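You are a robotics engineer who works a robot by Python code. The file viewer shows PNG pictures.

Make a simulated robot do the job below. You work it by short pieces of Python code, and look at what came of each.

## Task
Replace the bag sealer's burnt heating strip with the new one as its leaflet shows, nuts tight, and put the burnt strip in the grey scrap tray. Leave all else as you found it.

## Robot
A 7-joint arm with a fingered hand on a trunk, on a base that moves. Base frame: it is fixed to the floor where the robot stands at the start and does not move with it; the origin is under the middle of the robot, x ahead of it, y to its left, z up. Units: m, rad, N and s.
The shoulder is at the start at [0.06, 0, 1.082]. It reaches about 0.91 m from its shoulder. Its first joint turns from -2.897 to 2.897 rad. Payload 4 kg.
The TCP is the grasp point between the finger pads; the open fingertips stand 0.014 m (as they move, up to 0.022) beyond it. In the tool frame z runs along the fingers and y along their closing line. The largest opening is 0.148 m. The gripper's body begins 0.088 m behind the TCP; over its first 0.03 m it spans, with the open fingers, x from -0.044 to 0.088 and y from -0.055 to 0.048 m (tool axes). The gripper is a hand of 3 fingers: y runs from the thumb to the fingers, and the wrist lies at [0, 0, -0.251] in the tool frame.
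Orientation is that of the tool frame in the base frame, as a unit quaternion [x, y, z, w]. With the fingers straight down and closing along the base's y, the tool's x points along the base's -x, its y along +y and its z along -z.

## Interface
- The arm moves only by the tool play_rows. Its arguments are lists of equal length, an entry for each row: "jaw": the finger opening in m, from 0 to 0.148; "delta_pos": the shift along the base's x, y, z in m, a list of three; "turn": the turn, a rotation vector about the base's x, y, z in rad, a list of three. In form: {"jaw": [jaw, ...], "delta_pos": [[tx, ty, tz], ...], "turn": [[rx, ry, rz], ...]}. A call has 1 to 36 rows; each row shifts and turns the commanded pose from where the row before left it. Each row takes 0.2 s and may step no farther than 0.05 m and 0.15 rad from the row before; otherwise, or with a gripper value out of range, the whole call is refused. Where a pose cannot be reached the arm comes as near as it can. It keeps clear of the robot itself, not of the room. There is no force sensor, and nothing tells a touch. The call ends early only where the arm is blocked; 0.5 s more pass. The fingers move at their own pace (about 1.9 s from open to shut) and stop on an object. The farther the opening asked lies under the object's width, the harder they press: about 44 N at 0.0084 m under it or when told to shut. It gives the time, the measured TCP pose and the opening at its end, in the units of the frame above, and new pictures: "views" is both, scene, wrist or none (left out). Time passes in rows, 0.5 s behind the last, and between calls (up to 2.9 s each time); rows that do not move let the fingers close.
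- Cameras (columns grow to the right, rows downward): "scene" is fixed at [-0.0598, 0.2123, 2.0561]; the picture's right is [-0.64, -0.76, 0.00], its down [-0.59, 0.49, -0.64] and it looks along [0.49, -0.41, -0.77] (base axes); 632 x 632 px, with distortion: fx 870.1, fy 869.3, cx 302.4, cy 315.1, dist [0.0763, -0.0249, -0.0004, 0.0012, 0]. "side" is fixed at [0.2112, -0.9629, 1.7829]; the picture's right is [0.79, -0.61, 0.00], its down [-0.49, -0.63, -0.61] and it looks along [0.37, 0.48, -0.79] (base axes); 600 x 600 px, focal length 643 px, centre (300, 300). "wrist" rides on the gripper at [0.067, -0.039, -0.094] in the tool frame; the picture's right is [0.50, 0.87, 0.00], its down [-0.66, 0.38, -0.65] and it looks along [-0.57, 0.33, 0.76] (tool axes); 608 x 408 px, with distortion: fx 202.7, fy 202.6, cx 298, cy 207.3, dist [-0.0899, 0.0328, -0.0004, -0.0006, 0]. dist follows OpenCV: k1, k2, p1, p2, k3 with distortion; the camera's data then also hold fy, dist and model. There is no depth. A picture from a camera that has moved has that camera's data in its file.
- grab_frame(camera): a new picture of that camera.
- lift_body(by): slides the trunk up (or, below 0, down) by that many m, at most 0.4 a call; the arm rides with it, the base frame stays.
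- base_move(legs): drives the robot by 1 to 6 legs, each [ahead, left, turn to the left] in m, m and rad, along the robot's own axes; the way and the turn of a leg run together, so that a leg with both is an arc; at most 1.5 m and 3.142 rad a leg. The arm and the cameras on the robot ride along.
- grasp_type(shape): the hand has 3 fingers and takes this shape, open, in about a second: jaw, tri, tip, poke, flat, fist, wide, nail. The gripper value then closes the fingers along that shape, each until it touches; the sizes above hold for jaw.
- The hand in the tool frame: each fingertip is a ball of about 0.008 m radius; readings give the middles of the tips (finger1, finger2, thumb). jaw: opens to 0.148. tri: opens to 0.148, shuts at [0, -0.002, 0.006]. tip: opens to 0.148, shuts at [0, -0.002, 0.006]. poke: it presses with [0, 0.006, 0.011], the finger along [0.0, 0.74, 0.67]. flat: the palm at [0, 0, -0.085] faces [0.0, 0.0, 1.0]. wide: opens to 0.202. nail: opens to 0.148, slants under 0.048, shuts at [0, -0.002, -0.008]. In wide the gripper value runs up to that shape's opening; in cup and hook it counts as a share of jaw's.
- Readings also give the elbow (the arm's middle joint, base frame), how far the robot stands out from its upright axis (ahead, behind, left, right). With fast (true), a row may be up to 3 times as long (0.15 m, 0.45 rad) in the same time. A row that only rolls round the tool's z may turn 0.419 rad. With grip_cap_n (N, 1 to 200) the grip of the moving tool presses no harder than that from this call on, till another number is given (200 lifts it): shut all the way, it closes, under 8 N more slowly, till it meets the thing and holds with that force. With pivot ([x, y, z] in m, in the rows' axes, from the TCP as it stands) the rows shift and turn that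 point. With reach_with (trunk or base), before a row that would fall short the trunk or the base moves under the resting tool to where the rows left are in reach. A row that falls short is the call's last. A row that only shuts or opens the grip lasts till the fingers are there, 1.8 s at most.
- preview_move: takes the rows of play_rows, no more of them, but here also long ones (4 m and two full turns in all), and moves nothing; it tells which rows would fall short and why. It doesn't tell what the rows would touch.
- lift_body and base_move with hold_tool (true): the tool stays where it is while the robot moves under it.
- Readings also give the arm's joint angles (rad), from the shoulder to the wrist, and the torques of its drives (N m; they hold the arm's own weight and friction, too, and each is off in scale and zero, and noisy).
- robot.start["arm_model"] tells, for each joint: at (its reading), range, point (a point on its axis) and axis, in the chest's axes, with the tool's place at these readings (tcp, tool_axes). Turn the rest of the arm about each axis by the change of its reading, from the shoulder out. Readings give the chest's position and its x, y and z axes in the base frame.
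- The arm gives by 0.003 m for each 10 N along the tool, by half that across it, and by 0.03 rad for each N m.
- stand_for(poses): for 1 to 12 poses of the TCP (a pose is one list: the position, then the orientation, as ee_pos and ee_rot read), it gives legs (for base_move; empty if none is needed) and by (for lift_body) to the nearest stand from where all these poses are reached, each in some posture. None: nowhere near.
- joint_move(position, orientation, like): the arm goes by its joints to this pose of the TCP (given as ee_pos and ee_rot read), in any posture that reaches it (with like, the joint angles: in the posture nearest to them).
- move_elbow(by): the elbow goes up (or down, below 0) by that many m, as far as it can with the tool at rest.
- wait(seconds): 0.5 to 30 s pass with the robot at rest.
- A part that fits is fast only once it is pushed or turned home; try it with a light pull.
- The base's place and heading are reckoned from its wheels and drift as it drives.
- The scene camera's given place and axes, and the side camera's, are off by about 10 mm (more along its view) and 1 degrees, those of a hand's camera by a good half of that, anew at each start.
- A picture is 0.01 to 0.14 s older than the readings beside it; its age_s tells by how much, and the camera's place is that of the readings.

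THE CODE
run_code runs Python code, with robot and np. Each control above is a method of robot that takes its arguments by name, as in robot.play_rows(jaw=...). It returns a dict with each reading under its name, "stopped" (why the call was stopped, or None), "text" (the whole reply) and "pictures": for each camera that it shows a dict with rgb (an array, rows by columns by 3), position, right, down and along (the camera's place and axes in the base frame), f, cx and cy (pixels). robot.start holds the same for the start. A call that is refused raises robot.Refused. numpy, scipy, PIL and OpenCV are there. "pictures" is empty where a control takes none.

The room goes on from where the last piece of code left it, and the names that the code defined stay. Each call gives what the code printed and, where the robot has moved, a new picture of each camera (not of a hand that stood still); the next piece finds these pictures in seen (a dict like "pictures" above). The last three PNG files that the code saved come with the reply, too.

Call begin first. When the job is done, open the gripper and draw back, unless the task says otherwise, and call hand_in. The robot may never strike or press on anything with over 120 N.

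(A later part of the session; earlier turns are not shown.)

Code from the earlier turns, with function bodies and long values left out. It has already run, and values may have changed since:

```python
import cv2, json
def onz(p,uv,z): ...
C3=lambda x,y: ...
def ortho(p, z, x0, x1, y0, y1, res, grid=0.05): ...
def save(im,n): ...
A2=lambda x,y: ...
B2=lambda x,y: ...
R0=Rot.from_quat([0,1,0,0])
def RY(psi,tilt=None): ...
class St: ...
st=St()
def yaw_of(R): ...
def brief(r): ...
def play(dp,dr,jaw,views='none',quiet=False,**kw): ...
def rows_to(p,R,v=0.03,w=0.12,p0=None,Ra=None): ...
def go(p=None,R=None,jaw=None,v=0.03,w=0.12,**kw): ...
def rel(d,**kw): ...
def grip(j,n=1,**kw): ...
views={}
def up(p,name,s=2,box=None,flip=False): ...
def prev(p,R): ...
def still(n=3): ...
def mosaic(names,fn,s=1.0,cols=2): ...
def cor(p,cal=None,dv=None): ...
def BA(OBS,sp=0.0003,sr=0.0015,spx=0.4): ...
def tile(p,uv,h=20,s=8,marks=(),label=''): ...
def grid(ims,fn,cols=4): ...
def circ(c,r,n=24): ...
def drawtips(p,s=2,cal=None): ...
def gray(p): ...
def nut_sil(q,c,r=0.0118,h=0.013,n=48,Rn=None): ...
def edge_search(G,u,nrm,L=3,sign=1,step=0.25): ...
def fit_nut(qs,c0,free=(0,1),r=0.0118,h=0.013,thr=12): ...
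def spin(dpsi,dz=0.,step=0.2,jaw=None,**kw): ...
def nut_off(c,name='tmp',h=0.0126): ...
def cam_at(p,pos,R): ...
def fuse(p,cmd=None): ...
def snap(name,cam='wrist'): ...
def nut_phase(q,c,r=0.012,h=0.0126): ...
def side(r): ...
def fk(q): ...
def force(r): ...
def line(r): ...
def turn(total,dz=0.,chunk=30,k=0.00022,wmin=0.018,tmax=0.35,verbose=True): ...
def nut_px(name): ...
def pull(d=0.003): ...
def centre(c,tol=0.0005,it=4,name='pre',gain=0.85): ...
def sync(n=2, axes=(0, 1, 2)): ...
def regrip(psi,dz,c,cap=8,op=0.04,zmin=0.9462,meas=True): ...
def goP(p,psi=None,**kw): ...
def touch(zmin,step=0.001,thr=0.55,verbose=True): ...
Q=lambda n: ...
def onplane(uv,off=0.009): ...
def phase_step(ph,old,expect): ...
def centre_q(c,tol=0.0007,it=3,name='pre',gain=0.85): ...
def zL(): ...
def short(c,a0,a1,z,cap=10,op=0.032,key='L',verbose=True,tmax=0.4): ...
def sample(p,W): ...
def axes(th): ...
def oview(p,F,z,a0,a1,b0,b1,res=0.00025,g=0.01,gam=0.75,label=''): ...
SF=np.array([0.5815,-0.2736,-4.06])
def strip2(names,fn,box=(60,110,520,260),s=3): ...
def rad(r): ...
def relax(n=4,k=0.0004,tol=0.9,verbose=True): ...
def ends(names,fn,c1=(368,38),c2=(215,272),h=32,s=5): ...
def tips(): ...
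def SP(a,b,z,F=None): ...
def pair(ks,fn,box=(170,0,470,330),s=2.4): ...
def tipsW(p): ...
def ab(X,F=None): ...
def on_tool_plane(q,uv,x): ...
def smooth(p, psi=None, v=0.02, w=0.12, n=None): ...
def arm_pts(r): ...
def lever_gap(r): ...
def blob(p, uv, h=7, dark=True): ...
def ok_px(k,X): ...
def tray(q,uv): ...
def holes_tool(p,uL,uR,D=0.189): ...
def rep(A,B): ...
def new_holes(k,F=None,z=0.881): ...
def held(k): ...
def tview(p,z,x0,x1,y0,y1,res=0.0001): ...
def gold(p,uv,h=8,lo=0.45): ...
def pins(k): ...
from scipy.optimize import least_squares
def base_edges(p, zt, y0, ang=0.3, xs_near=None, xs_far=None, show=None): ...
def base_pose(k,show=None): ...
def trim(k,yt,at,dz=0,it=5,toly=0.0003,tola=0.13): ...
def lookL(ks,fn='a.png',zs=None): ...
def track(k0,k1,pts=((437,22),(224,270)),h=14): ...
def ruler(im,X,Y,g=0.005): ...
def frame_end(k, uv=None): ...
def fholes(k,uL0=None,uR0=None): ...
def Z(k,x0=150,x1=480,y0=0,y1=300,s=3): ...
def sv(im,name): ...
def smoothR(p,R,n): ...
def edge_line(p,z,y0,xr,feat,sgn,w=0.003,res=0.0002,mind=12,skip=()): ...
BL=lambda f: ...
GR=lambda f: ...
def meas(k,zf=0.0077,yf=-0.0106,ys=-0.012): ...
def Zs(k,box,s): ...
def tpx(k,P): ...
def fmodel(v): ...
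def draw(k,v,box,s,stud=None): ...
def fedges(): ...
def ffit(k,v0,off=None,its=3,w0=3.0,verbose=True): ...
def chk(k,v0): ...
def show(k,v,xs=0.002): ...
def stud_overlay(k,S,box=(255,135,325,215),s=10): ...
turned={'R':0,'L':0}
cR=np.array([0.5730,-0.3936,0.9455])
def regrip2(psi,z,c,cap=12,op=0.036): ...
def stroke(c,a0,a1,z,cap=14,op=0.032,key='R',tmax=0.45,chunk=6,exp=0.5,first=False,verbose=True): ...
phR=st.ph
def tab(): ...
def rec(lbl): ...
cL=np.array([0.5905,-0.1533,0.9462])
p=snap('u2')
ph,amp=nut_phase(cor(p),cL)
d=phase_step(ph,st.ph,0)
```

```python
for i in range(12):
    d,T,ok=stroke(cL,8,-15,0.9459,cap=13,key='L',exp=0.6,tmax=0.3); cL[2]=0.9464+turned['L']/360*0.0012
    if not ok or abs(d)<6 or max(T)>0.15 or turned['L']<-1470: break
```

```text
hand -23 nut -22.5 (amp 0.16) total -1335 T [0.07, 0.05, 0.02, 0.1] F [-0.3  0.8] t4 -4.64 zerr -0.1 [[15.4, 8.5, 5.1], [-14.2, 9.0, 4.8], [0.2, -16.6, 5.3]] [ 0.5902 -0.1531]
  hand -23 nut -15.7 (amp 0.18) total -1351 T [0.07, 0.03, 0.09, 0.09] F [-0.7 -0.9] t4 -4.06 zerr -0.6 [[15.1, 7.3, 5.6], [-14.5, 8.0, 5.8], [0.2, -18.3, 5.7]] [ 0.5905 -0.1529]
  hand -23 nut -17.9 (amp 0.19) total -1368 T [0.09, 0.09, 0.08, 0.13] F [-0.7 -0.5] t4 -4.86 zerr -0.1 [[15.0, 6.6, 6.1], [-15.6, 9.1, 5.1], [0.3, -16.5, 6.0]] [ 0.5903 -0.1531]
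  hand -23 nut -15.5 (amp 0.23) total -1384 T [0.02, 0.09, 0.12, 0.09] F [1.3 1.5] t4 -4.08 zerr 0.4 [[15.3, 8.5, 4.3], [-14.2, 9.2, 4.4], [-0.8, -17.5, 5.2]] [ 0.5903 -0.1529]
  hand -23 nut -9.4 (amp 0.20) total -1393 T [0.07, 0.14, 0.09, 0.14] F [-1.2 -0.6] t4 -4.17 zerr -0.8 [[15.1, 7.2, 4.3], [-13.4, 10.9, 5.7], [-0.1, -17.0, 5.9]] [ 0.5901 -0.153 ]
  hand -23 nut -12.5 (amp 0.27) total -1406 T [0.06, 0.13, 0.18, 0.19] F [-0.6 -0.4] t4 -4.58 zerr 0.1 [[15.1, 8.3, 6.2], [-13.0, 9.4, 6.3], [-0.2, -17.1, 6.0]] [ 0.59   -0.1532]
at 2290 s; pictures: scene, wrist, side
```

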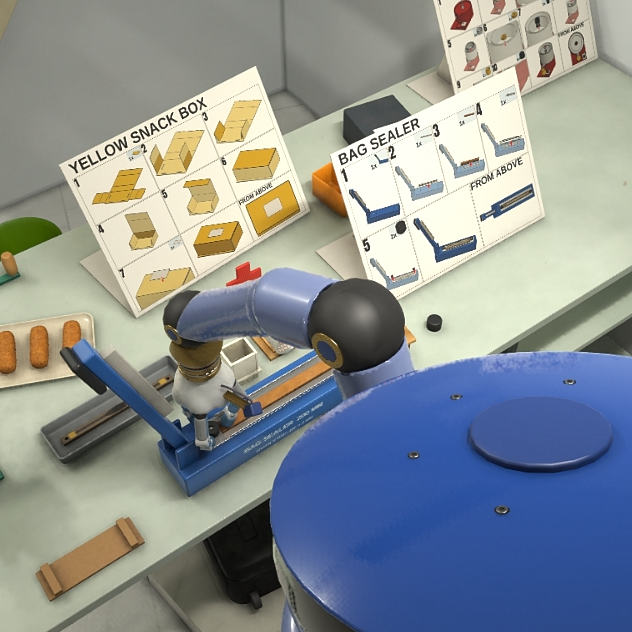

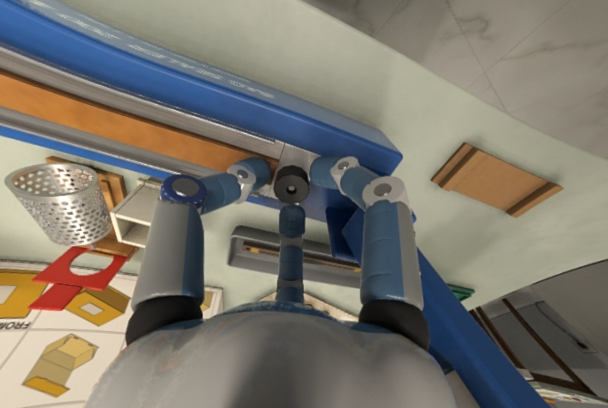

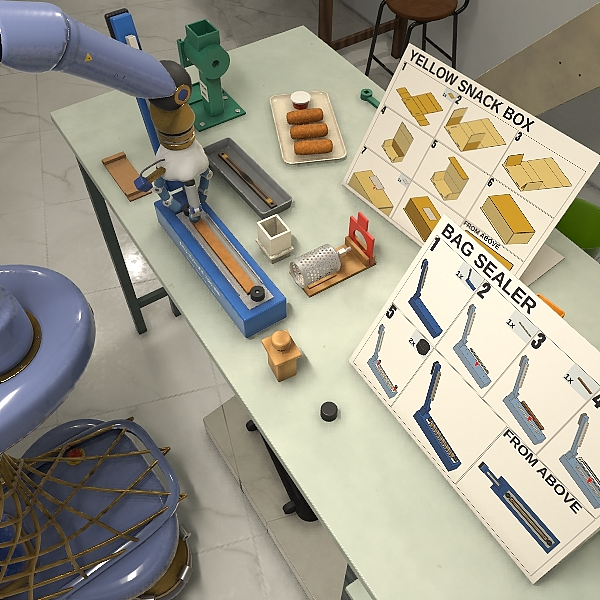

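```python
def hop(c,psi,z):
    goP([st.p[0],st.p[1],0.955],-4,v=0.006); goP([st.p[0],st.p[1],0.975],v=0.01)
    mid=SP(0.07*np.sign(ab(st.p,SF)[0][0]),0,0.978); goP(mid,-4); goP([c[0],c[1],0.975],-4); sync(2); goP([c[0],c[1],0.962],v=0.007)
    centre_q(c,tol=0.0012); goP([st.p[0],st.p[1],z+0.003],v=0.005); sync(2,(2,)); goP([st.p[0],st.p[1],z]); centre_q(c)
    st.ph,amp=nut_phase(cor(snap('u2')),c); print('phase',st.ph,amp,c)
phL=st.ph; print(phR,phL)
cR[2]=0.9418
hop(cR,10,0.944)
for i in range(12):
    d,T,ok=stroke(cR,10,-16,0.944,cap=15,key='R',exp=0.5,tmax=0.3)
    if not ok or abs(d)<6 or max(T)>0.21: break
```

```text
12.5 12.1
phase 12.9 0.15 [ 0.5727 -0.393   0.9418]
  hand -26 nut -14.3 (amp 0.13) total -1447 T [0.15, 0.21, 0.14, 0.26, 0.22] F [ 0.5 -1.7] t4 -4.57 zerr 1.0 [[16.5, 8.2, 5.8], [-14.1, 9.3, 6.0], [0.2, -17.2, 5.8]] [ 0.5724 -0.3931]
at 2306 s; pictures: scene, wrist, side
```

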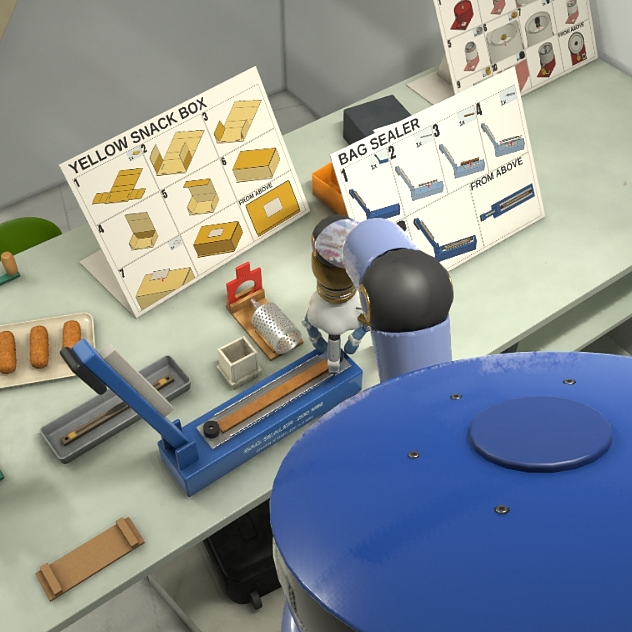

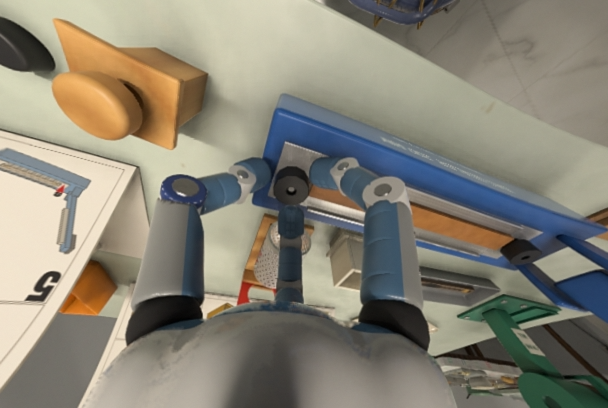

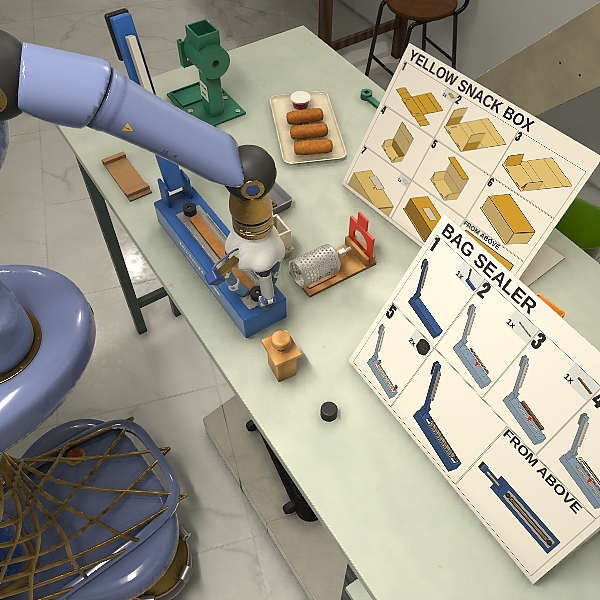

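```python
for i in range(4):
    d,T,ok=stroke(cR,12,-18,0.944,cap=20,key='R',exp=0.35,tmax=0.42,chunk=5)
    if not ok or abs(d)<4: break
```

```text
hand -30 nut -18.5 (amp 0.23) total -1466 T [0.06, 0.06, 0.26, 0.29, 0.32, 0.33] F [-0.1  0.1] t4 -3.93 zerr -1.5 [[16.0, 7.2, 6.3], [-11.7, 9.4, 4.9], [-0.1, -17.2, 5.9]] [ 0.5727 -0.3929]
  hand -30 nut -10.0 (amp 0.14) total -1476 T [0.03, 0.16, 0.21, 0.24, 0.31, 0.34] F [-2.2  0.1] t4 -5.68 zerr -1.7 [[15.1, 8.0, 4.9], [-13.8, 10.1, 6.2], [0.1, -15.9, 3.9]] [ 0.5727 -0.3929]
  hand -30 nut -2.7 (amp 0.18) total -1479 T [0.1, 0.1, 0.2, 0.21, 0.26, 0.31] F [-2.3 -0.1] t4 -5.29 zerr 0.1 [[14.6, 4.6, 5.0], [-14.5, 11.2, 5.6], [0.2, -15.2, 5.7]] [ 0.5725 -0.393 ]
at 2333 s; pictures: scene, wrist, side
```

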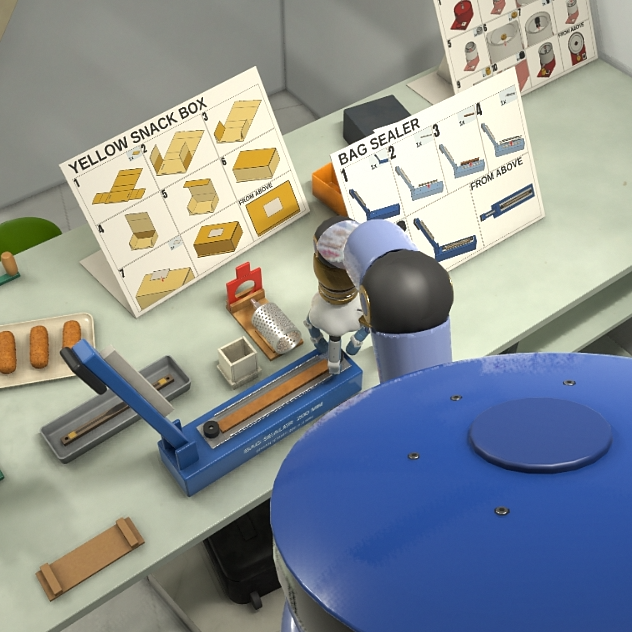

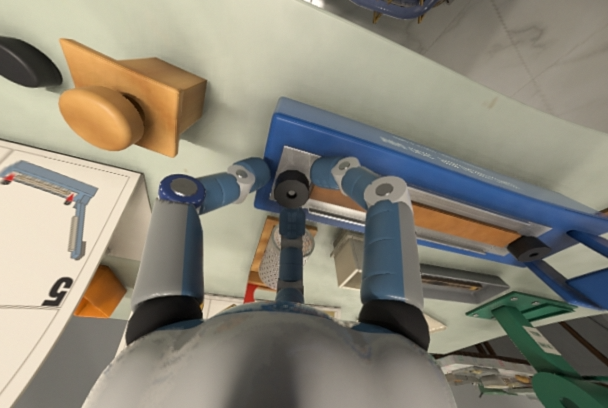

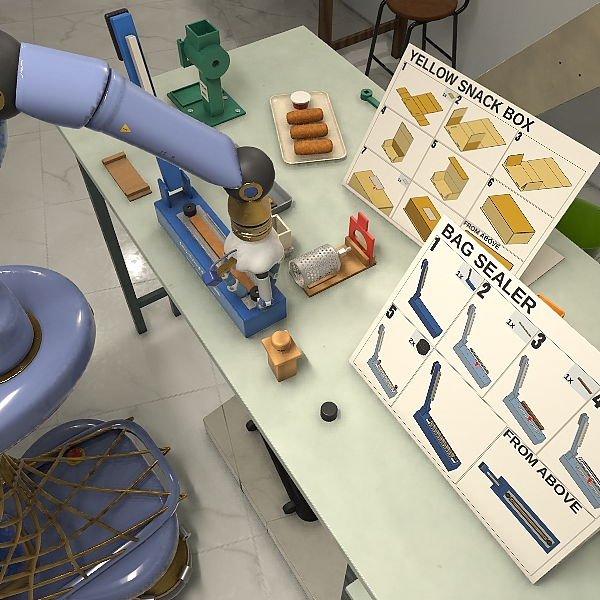

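```python
phR=st.ph
for k in ['t1','t2','t3','t4','t5','u0','u1','r0','r1','L0','top0','top1','c1','c2','c3','c4','c5','c6','c7','v1']:
    v=views[k]
    if 'ee_pos' in v: 
        psi=np.degrees((v['ee_R']*R0.inv()).as_rotvec()[2]); print(k,np.round(v['ee_pos'],4),'psi %.0f'%psi,v['rgb'].shape)
ims=[oview(cor(views[k]),SF,0.9235,-0.15,0.15,-0.05,0.05,0.00025,label=k) for k in ('liftR','a3','L0')]
save(np.vstack(ims),'m1.png')
save(np.vstack([np.hstack([views[k]['rgb'] for k in ks]) for ks in (('t1','t2'),('u0','u1'),('r0','L0'))]),'m2.png')
```

```text
t1 [ 0.5392 -0.3576  0.9754] psi -29 (408, 608, 3)
t2 [ 0.5316 -0.3491  0.9994] psi -30 (408, 608, 3)
t3 [ 0.5712 -0.39    0.9997] psi -118 (408, 608, 3)
t4 [ 0.5715 -0.3799  0.9845] psi 30 (408, 608, 3)
t5 [ 0.575  -0.1894  0.9847] psi 30 (408, 608, 3)
u0 [ 0.5596 -0.3927  0.9455] psi -170 (408, 608, 3)
u1 [ 0.589  -0.1543  0.9462] psi 4 (408, 608, 3)
r0 [ 0.5634 -0.3922  0.9671] psi -160 (408, 608, 3)
r1 [ 0.5654 -0.3908  0.9652] psi -30 (408, 608, 3)
L0 [ 0.5868 -0.1899  0.9743] psi -0 (408, 608, 3)
top0 [ 0.5895 -0.153   0.9579] psi -4 (408, 608, 3)
top1 [ 0.591  -0.1523  0.9577] psi 71 (408, 608, 3)
c1 [ 0.5994 -0.3856  0.9839] psi -30 (408, 608, 3)
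c2 [ 0.5797 -0.3597  0.972 ] psi -120 (408, 608, 3)
c3 [ 0.5305 -0.3589  0.9836] psi 150 (408, 608, 3)
c4 [ 0.56   -0.2699  0.9905] psi -120 (408, 608, 3)
c5 [ 0.6    -0.2296  0.9849] psi -30 (408, 608, 3)
c6 [ 0.5709 -0.2294  0.9741] psi 30 (408, 608, 3)
c7 [ 0.5665 -0.3819  0.9762] psi 30 (408, 608, 3)
v1 [ 0.5501 -0.3592  1.04  ] psi -30 (408, 608, 3)
at 2333 s; pictures: m1.png, m2.png
```

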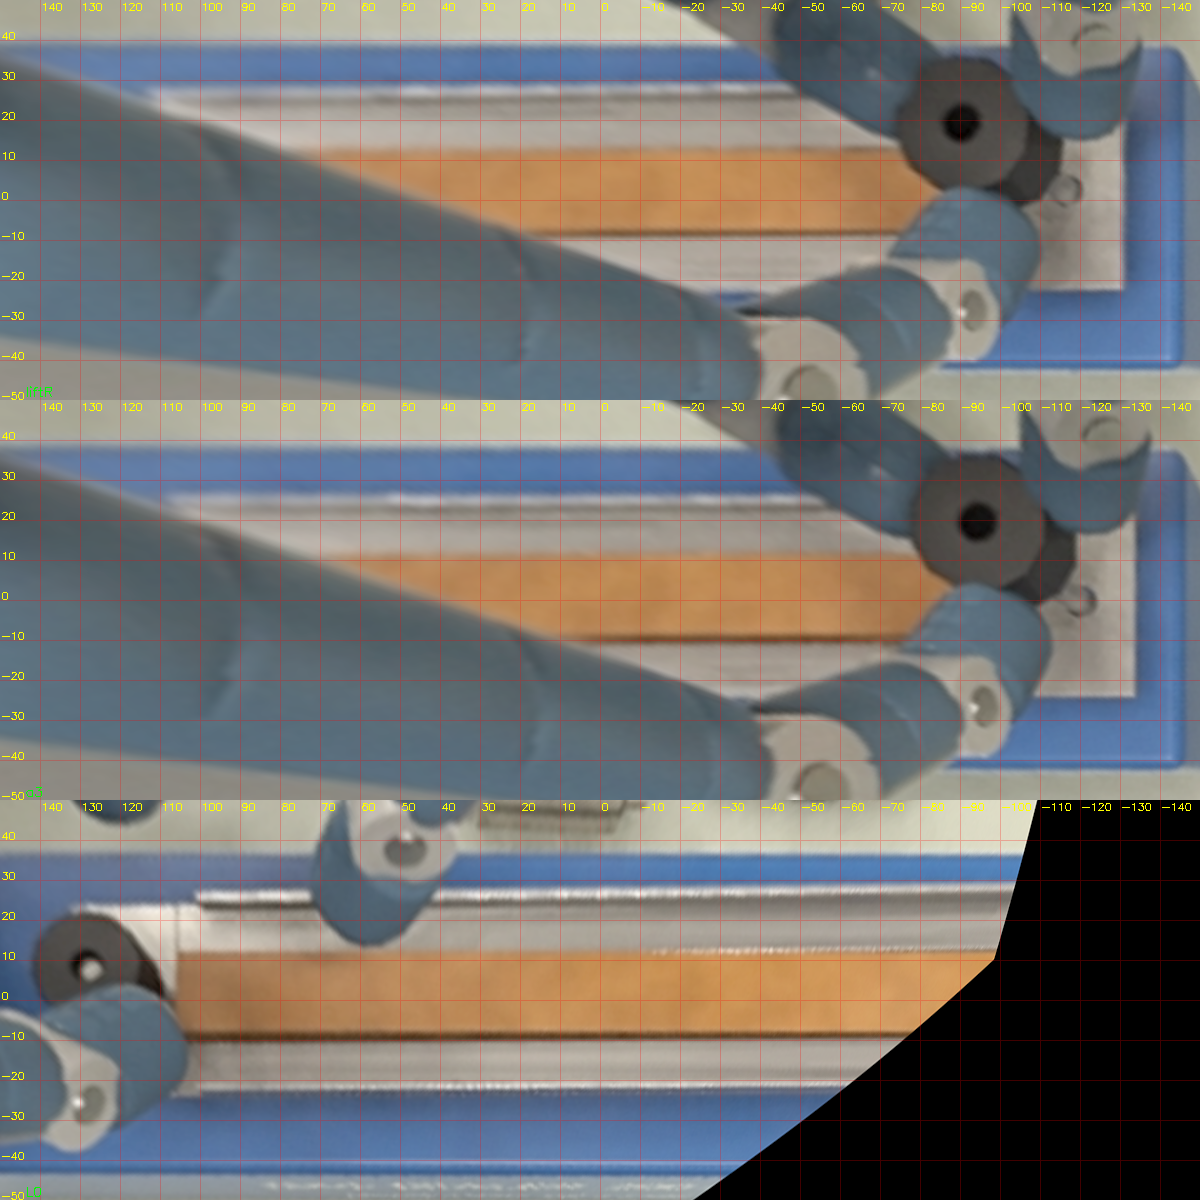

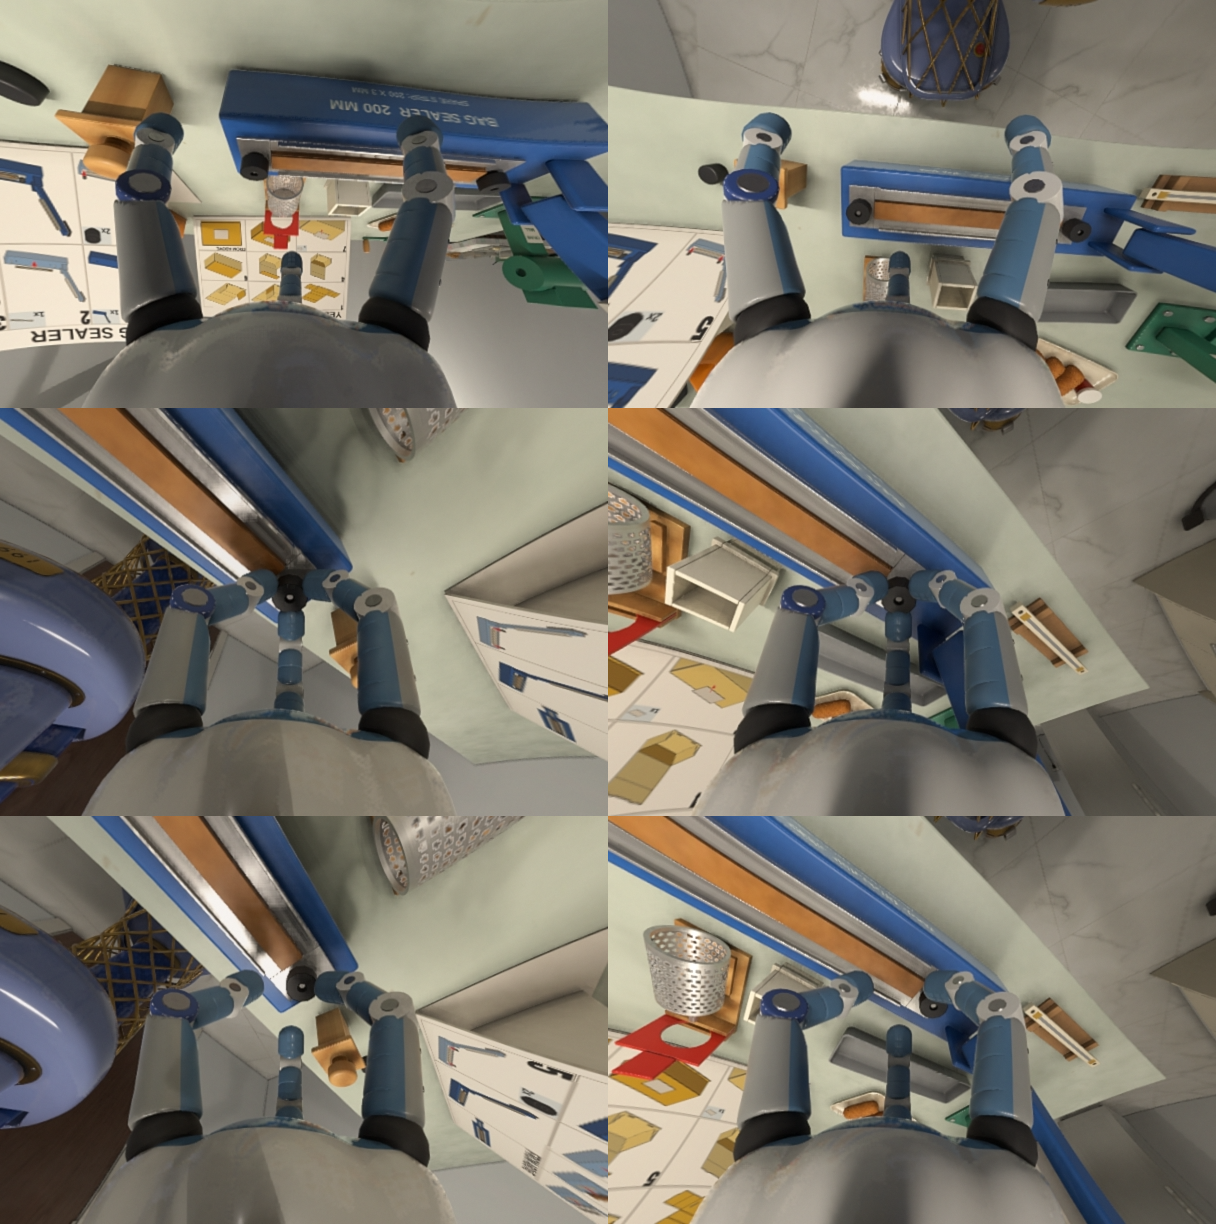

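```python
ims=[oview(cor(views[k]),SF,0.9235,-0.15,0.15,-0.05,0.05,0.00025,label=k) for k in ('a6','a8','a9')]
save(np.vstack(ims),'m1.png')
save(np.vstack([Zs(k,(0,130,200,230),5) for k in ('a8','a9')]),'m2.png')
```

```text
at 2333 s; pictures: m1.png, m2.png
```

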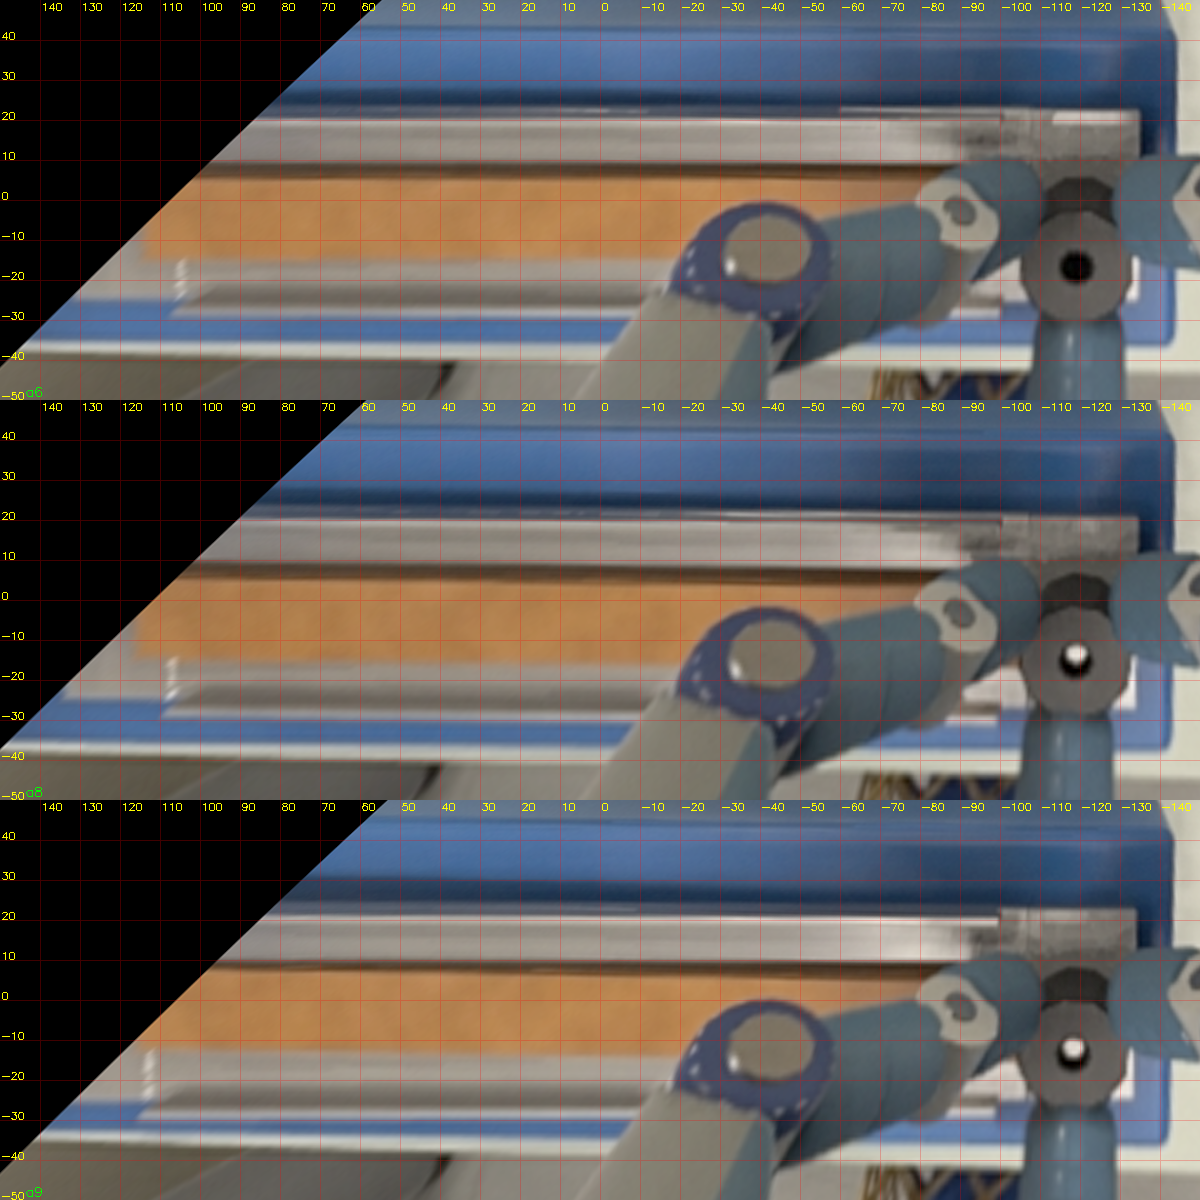

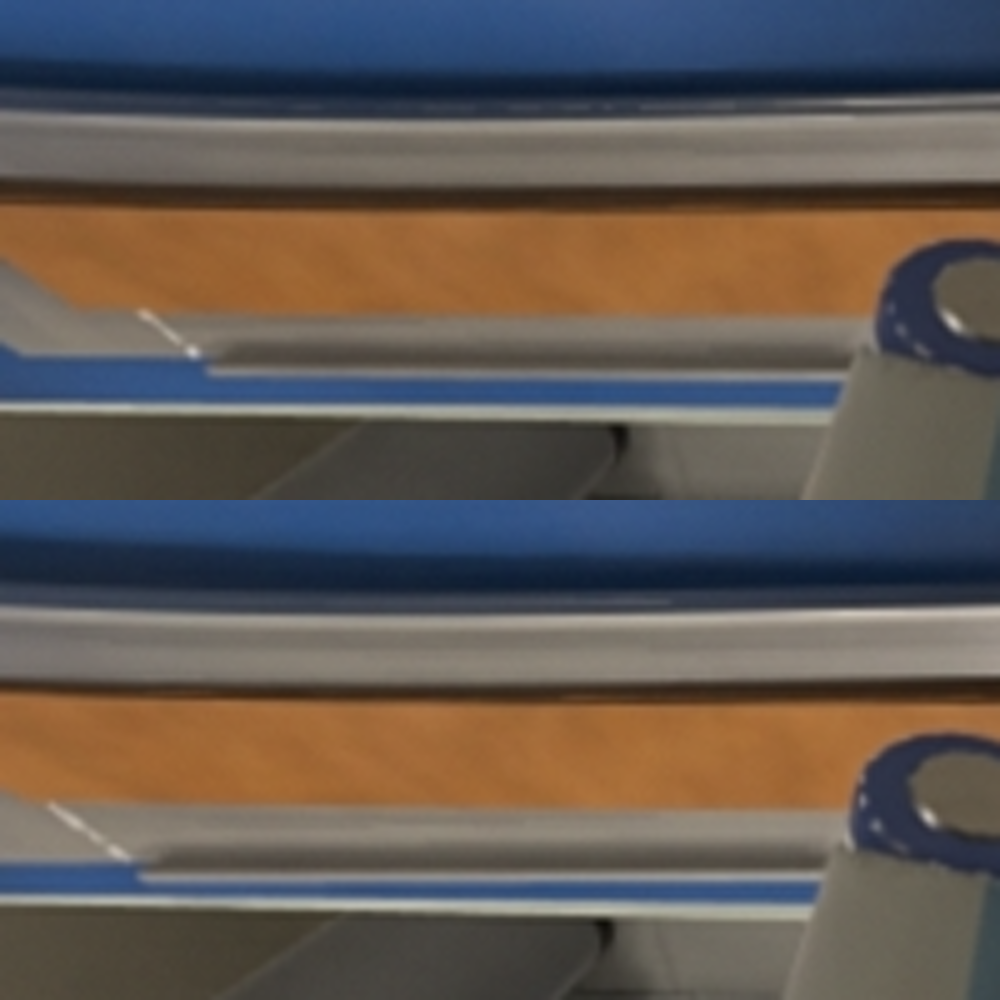

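```python
d,T,ok=stroke(cR,-12,12,0.944,cap=20,key='R',exp=0.4,tmax=0.42,chunk=3)
print(turned)
```

```text
hand 24 nut 15.9 (amp 0.19) total -1463 T [-0.05, -0.2, -0.24, -0.22, -0.28, -0.27, -0.22, -0.23] F [ 0.1 -0.3] t4 -5.07 zerr 0.3 [[14.3, 8.4, 4.8], [-14.8, 8.9, 5.0], [-0.3, -16.2, 6.6]] [ 0.5726 -0.3928]
{'R': np.float64(-1462.7000000000003), 'L': np.float64(-1405.9)}
at 2344 s; pictures: scene, wrist, side
```

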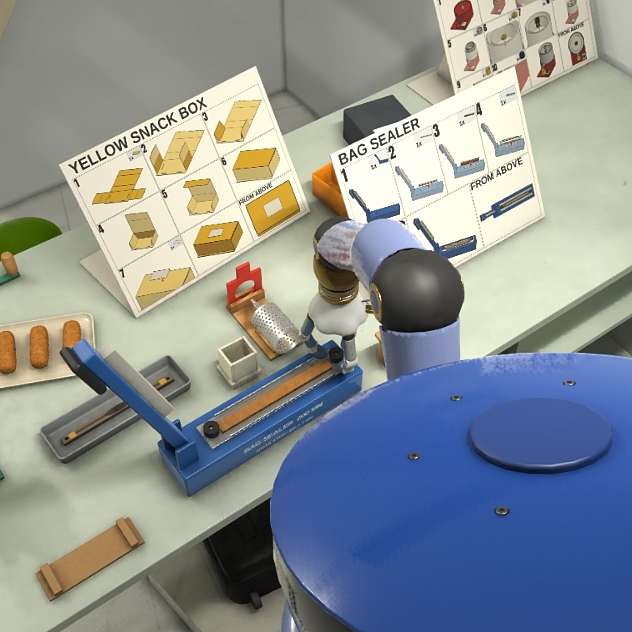

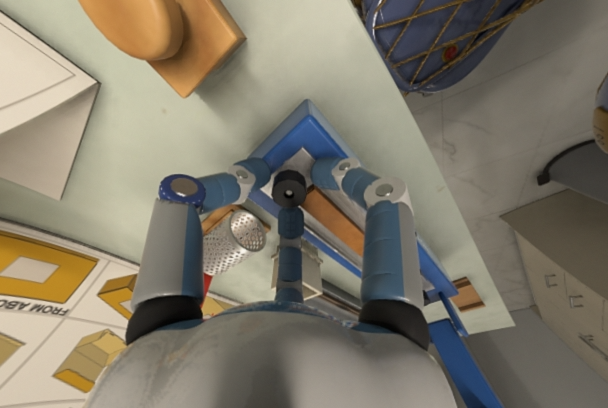

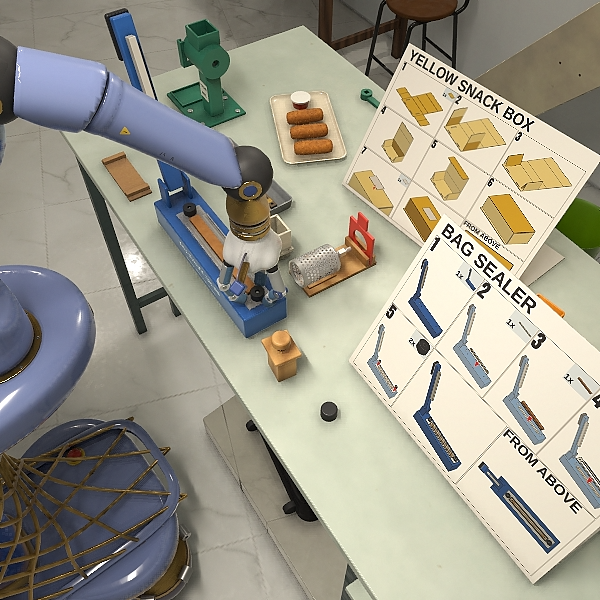

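```python
for i in range(3):
    d,T,ok=stroke(cR,12,-20,0.9435,cap=30,key='R',exp=0.45,tmax=0.6,chunk=4)
    if not ok or abs(d)<4: break
```

```text
hand -32 nut -22.0 (amp 0.17) total -1485 T [-0.01, 0.1, 0.19, 0.22, 0.25, 0.27, 0.28, 0.3] F [-1.1  1.2] t4 -5.77 zerr 1.0 [[13.1, 8.9, 4.9], [-15.8, 9.7, 4.8], [0.5, -13.9, 3.7]] [ 0.5725 -0.3928]
  hand -32 nut -11.8 (amp 0.22) total -1497 T [0.16, 0.24, 0.19, 0.32, 0.25, 0.33, 0.4, 0.41] F [ 0.7 -2.3] t4 -4.35 zerr -0.2 [[19.1, 8.6, 5.6], [-11.3, 7.9, 5.0], [0.7, -12.5, 5.3]] [ 0.5729 -0.393 ]
  hand -32 nut -11.1 (amp 0.14) total -1508 T [0.15, 0.18, 0.28, 0.34, 0.36, 0.4, 0.47, 0.51] F [0.8 1.9] t4 -5.43 zerr 1.1 [[16.2, 7.4, 4.8], [-11.3, 9.0, 4.8], [0.5, -17.7, 5.4]] [ 0.5731 -0.393 ]
at 2377 s; pictures: scene, wrist, side
```

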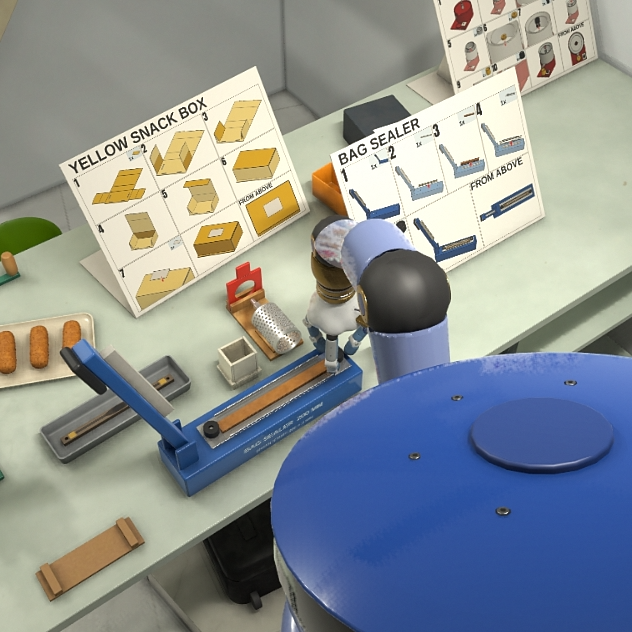

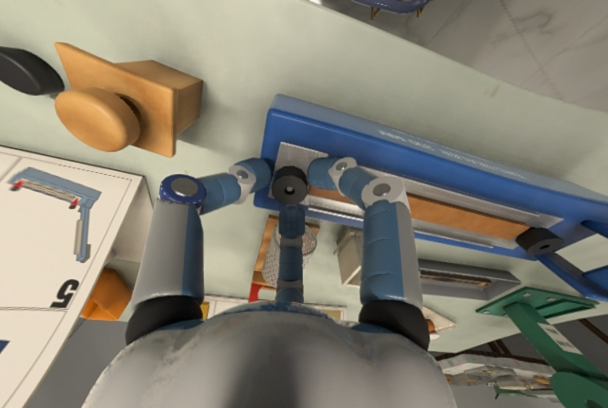

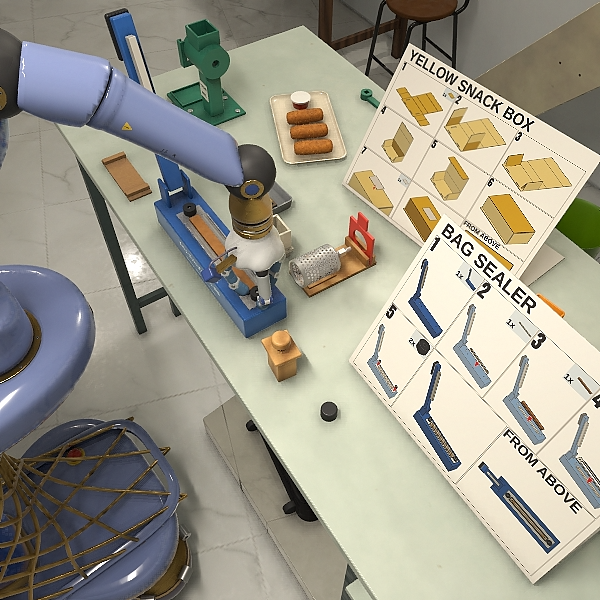

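```python
phR=st.ph
cL[2]=0.9416
hop(cL,8,0.9459); print(phL)
for i in range(10):
    d,T,ok=stroke(cL,8,-15,0.9459,cap=30,key='L',exp=0.4,tmax=0.6,chunk=4.6); cL[2]=0.9464+turned['L']/360*0.0012
    if not ok or abs(d)<1.5: break
```

```text
phase 11.3 0.18 [ 0.59   -0.1533  0.9416]
12.1
  hand -23 nut -12.9 (amp 0.09) total -1419 T [0.04, 0.1, 0.21, 0.2, 0.26] F [1.2 2. ] t4 -4.98 zerr 2.6 [[14.0, 7.4, 5.5], [-11.2, 9.8, 4.2], [0.4, -16.6, 5.1]] [ 0.5902 -0.1533]
  hand -23 nut -14.1 (amp 0.20) total -1433 T [-0.05, 0.1, 0.24, 0.2, 0.28] F [-0.3  1.5] t4 -5.27 zerr 0.1 [[13.9, 7.5, 5.3], [-14.5, 10.0, 5.3], [0.4, -14.9, 5.1]] [ 0.5899 -0.1533]
  hand -23 nut -0.9 (amp 0.25) total -1434 T [0.13, 0.18, 0.17, 0.25, 0.27] F [-4.6 -1.1] t4 -6.58 zerr -0.1 [[14.9, 4.8, 6.0], [-13.1, 10.8, 4.4], [-0.2, -15.5, 4.6]] [ 0.59   -0.1534]
at 2410 s; pictures: scene, wrist, side
```

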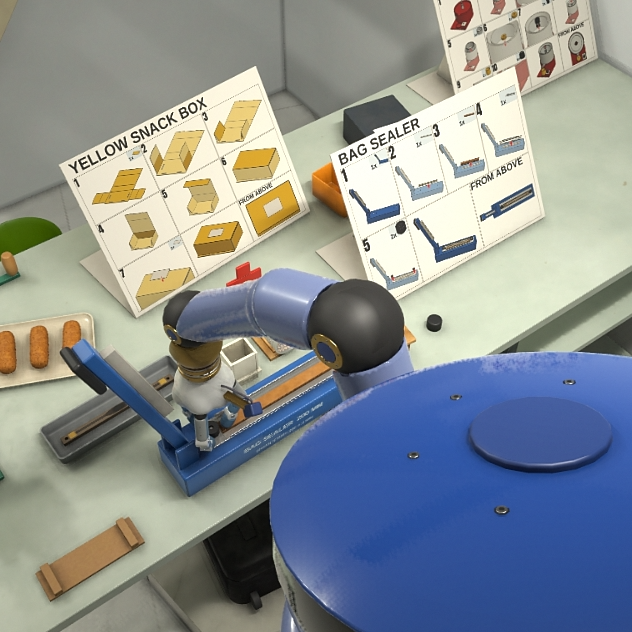

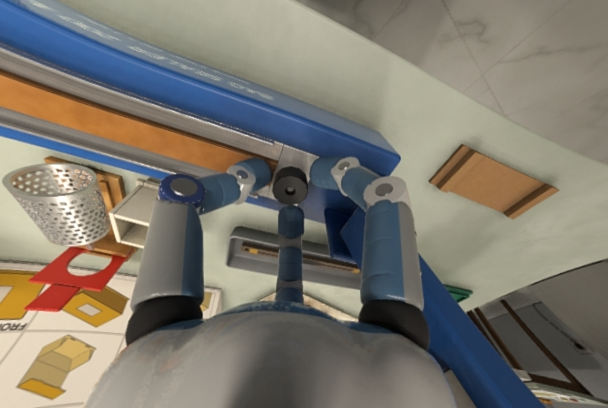

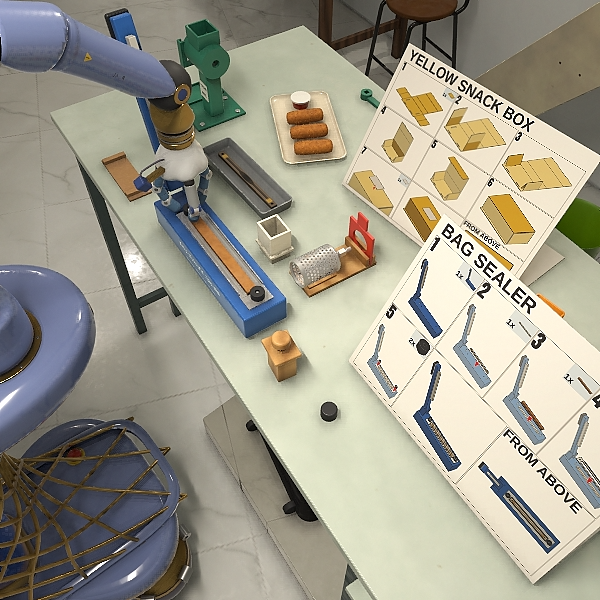

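```python
phL=st.ph
goP([st.p[0],st.p[1],0.955],-4,v=0.006); goP([st.p[0],st.p[1],0.975],v=0.01)
goP([0.5868,-0.1899,0.9743],0,jaw=0.04); sync(3); goP([0.5868,-0.1899,0.9743]); still(1); snap('L1')
print(views['L0']['ee_pos'],views['L1']['ee_pos'],ab(cor(views['L1'])['position'],SF))
ims=[oview(cor(views[k]),SF,0.9235,-0.11,0.15,-0.05,0.045,0.0002,label=k,g=0.01) for k in ('L0','L1')]
save(np.vstack(ims),'m1.png')
def oline(k,b0,ar,feat,sgn,w=0.004,z=0.9235):
    res=0.0002; im=oview(cor(views[k]),SF,z,-0.15,0.15,b0-0.01,b0+0.01,res,g=0,gam=1); f=cv2.GaussianBlur(feat(im.astype(float)),(0,0),1.5)
    A=np.arange(0.15,-0.15,-res); B=np.arange(b0+0.01,b0-0.01,-res); pts=[]
    for a in ar:
        c=int((0.15-a)/res); r=len(B)//2; n=int(w/res); col=f[r-n:r+n+1,c-2:c+3].mean(1); g=-sgn*np.gradient(col); i=int(np.argmax(g[3:-3]))+3; ww=g[i-3:i+4].clip(0)
        pts.append((a,(ww*B[r-n:r+n+1][i-3:i+4]).sum()/ww.sum()))
    pts=np.array(pts); s=least_squares(lambda c:(c[0]+c[1]*pts[:,0]-pts[:,1])*1000,[np.median(pts[:,1]),0],loss='cauchy',f_scale=0.15)
    return np.array([s.x[0]+s.x[1]*0.1,s.x[0]-s.x[1]*0.1])*1000,round(float(np.median(np.abs(s.fun))),2)
for k in ('L0','L1'):
    print(k,'far lip',oline(k,0.028,np.r_[np.arange(-0.095,0.035,0.002),np.arange(0.078,0.098,0.002)],BL,+1),'near',oline(k,-0.023,np.arange(-0.055,0.095,0.002),BL,-1),
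      'base far',oline(k,0.037,np.arange(-0.095,0.03,0.002),BL,-1),'base near',oline(k,-0.043,np.arange(-0.025,0.09,0.002),lambda f:f[...,1],-1))
```

```text
[ 0.5868 -0.1899  0.9743] [ 0.5864 -0.19    0.9741] [[ 0.0435 -0.0715  1.0825]]
L0 far lip (array([27.1987, 29.5108]), 0.05) near (array([-22.7298, -21.0323]), 0.11) base far (array([36.9106, 36.3288]), 0.05) base near (array([-43.5861, -44.268 ]), 0.05)
L1 far lip (array([28.2191, 25.44  ]), 0.07) near (array([-22.083, -23.766]), 0.09) base far (array([37.0835, 36.2028]), 0.07) base near (array([-43.6169, -44.482 ]), 0.04)
at 2415 s; pictures: scene, wrist, side, m1.png
```

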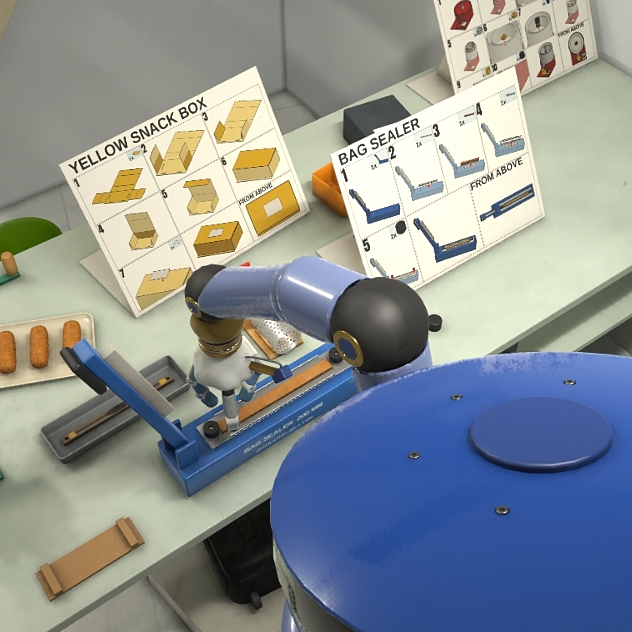

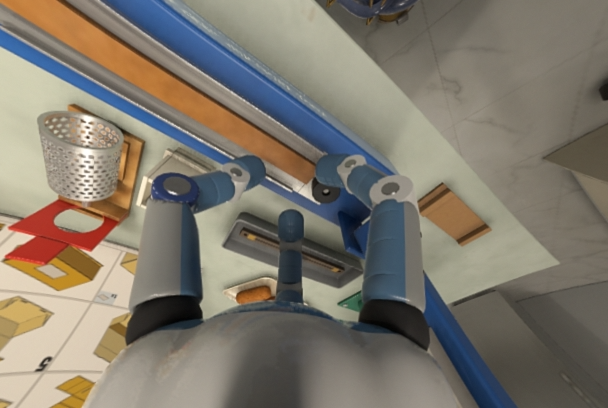

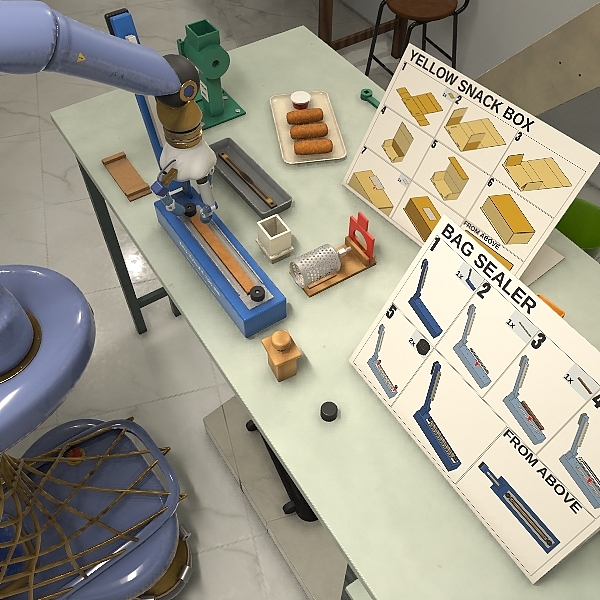

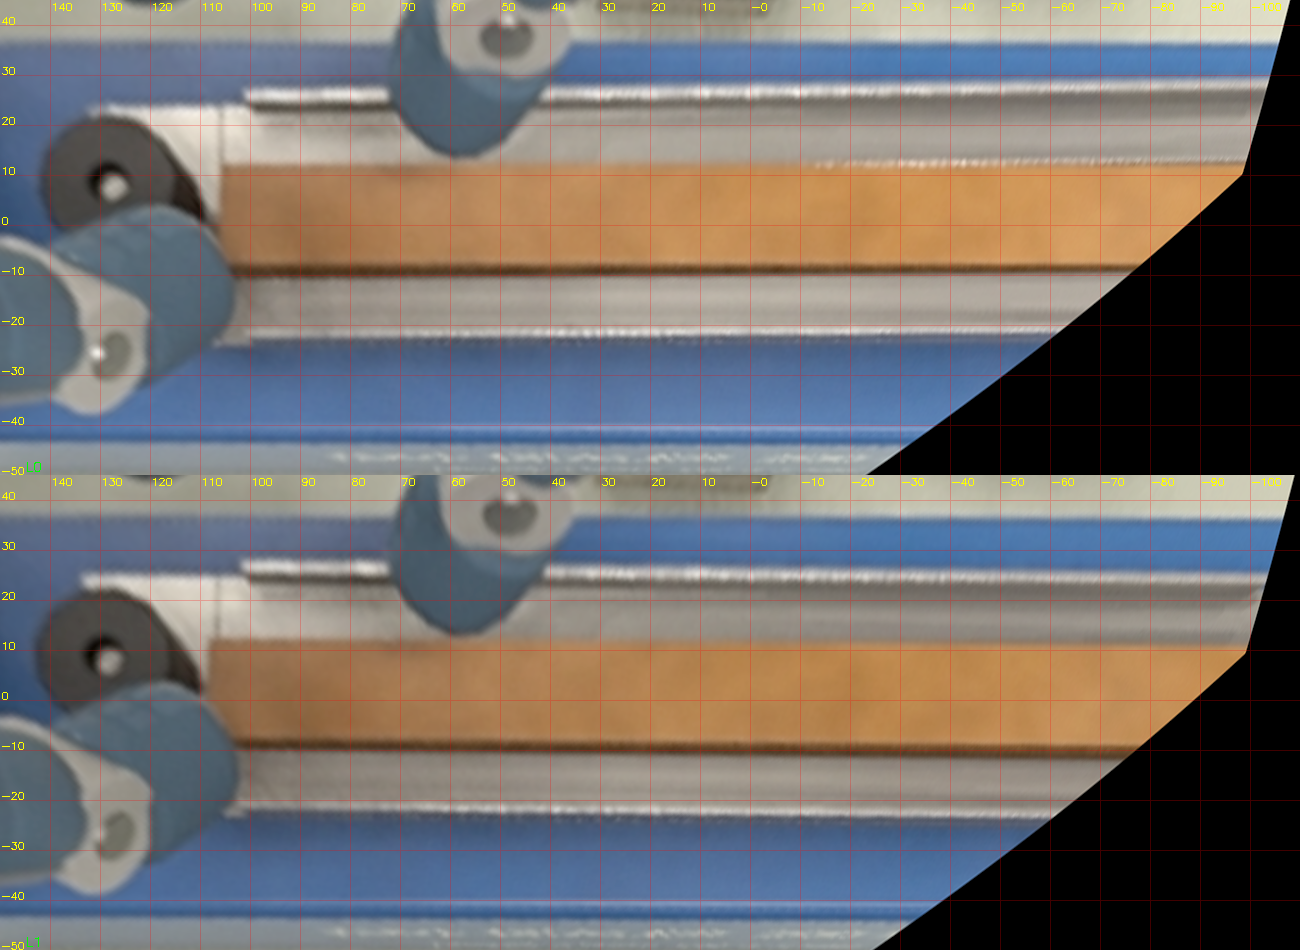

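```python
grip(0.032,1,quiet=True)
goP([cL[0],cL[1],0.975],-4); goP([cL[0],cL[1],0.962],v=0.007); centre_q(cL,tol=0.0012); goP([st.p[0],st.p[1],0.949],v=0.005); sync(3,(2,))
hit=touch(0.9442,0.0008,0.55); print(hit,st.p)
zL=st.p[2]+(0.0005 if hit else 0)
centre_q(cL); st.ph,amp=nut_phase(cor(snap('u2')),cL); print(st.ph,phL)
for i in range(4):
    d,T,ok=stroke(cL,8.5,-15.5,zL,cap=40,key='L',exp=0.3,tmax=0.6,chunk=4.8)
    if not ok: break
```

```text
psi -4 cmd [ 0.59   -0.1534  0.9486] err [ 0.6 -0.8  0.5] w 0.0321 tipz [0.0066, 0.006, 0.0066] F [-0.3   0.37  0.06] t2,t4 -7.84 -3.85
psi -4 cmd [ 0.59   -0.1534  0.9478] err [ 0.4  0.4 -0.9] w 0.0321 tipz [0.0066, 0.006, 0.0066] F [-0.13  0.3   0.03] t2,t4 -8.06 -3.83
psi -4 cmd [ 0.59   -0.1534  0.947 ] err [ 0.5 -0.6 -0.9] w 0.0321 tipz [0.0066, 0.006, 0.0066] F [-0.05 -0.15 -0.01] t2,t4 -8.35 -3.86
psi -4 cmd [ 0.59   -0.1534  0.9462] err [ 0.6 -0.6 -0.2] w 0.0321 tipz [0.0066, 0.006, 0.0066] F [-0.35  0.38  0.05] t2,t4 -7.78 -3.88
psi -4 cmd [ 0.59   -0.1534  0.9454] err [ 1.3 -0.7  0.6] w 0.0321 tipz [0.0066, 0.006, 0.0066] F [0.05 0.4  0.02] t2,t4 -8.02 -4.06
psi -4 cmd [ 0.59   -0.1534  0.9446] err [ 1.2 -1.2 -0.1] w 0.0322 tipz [0.0066, 0.006, 0.0056] F [0.27 0.69 0.06] t2,t4 -7.88 -3.22
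False [ 0.59   -0.1534  0.9446]
13.5 13.4
  hand -24 nut -7.7 (amp 0.18) total -1442 T [0.17, 0.16, 0.29, 0.32, 0.36] F [-0.1 -3.6] t4 -4.36 zerr 0.3 [[17.6, 6.2, 4.6], [-10.9, 8.9, 5.0], [0.5, -14.6, 3.9]] [ 0.5901 -0.1532]
  hand -24 nut -18.4 (amp 0.14) total -1460 T [0.19, 0.28, 0.32, 0.42, 0.4] F [-0.3 -0.1] t4 -3.73 zerr -0.1 [[14.6, 7.4, 5.0], [-12.3, 11.0, 3.3], [0.7, -16.1, 5.5]] [ 0.59   -0.1532]
  hand -24 nut -12.6 (amp 0.22) total -1473 T [0.17, 0.27, 0.34, 0.39, 0.41] F [-2.1 -0.1] t4 -5.38 zerr 0.9 [[13.6, 5.6, 3.3], [-14.3, 11.2, 5.3], [-0.1, -14.1, 3.8]] [ 0.59   -0.1531]
  hand -24 nut 3.9 (amp 0.11) total -1469 T [0.19, 0.2, 0.34, 0.37, 0.34] F [-3.3 -0.4] t4 -4.7 zerr -0.9 [[18.9, 5.0, 4.9], [-10.2, 11.7, 5.5], [0.3, -14.1, 3.6]] [ 0.5901 -0.153 ]
at 2456 s; pictures: scene, wrist, side
```

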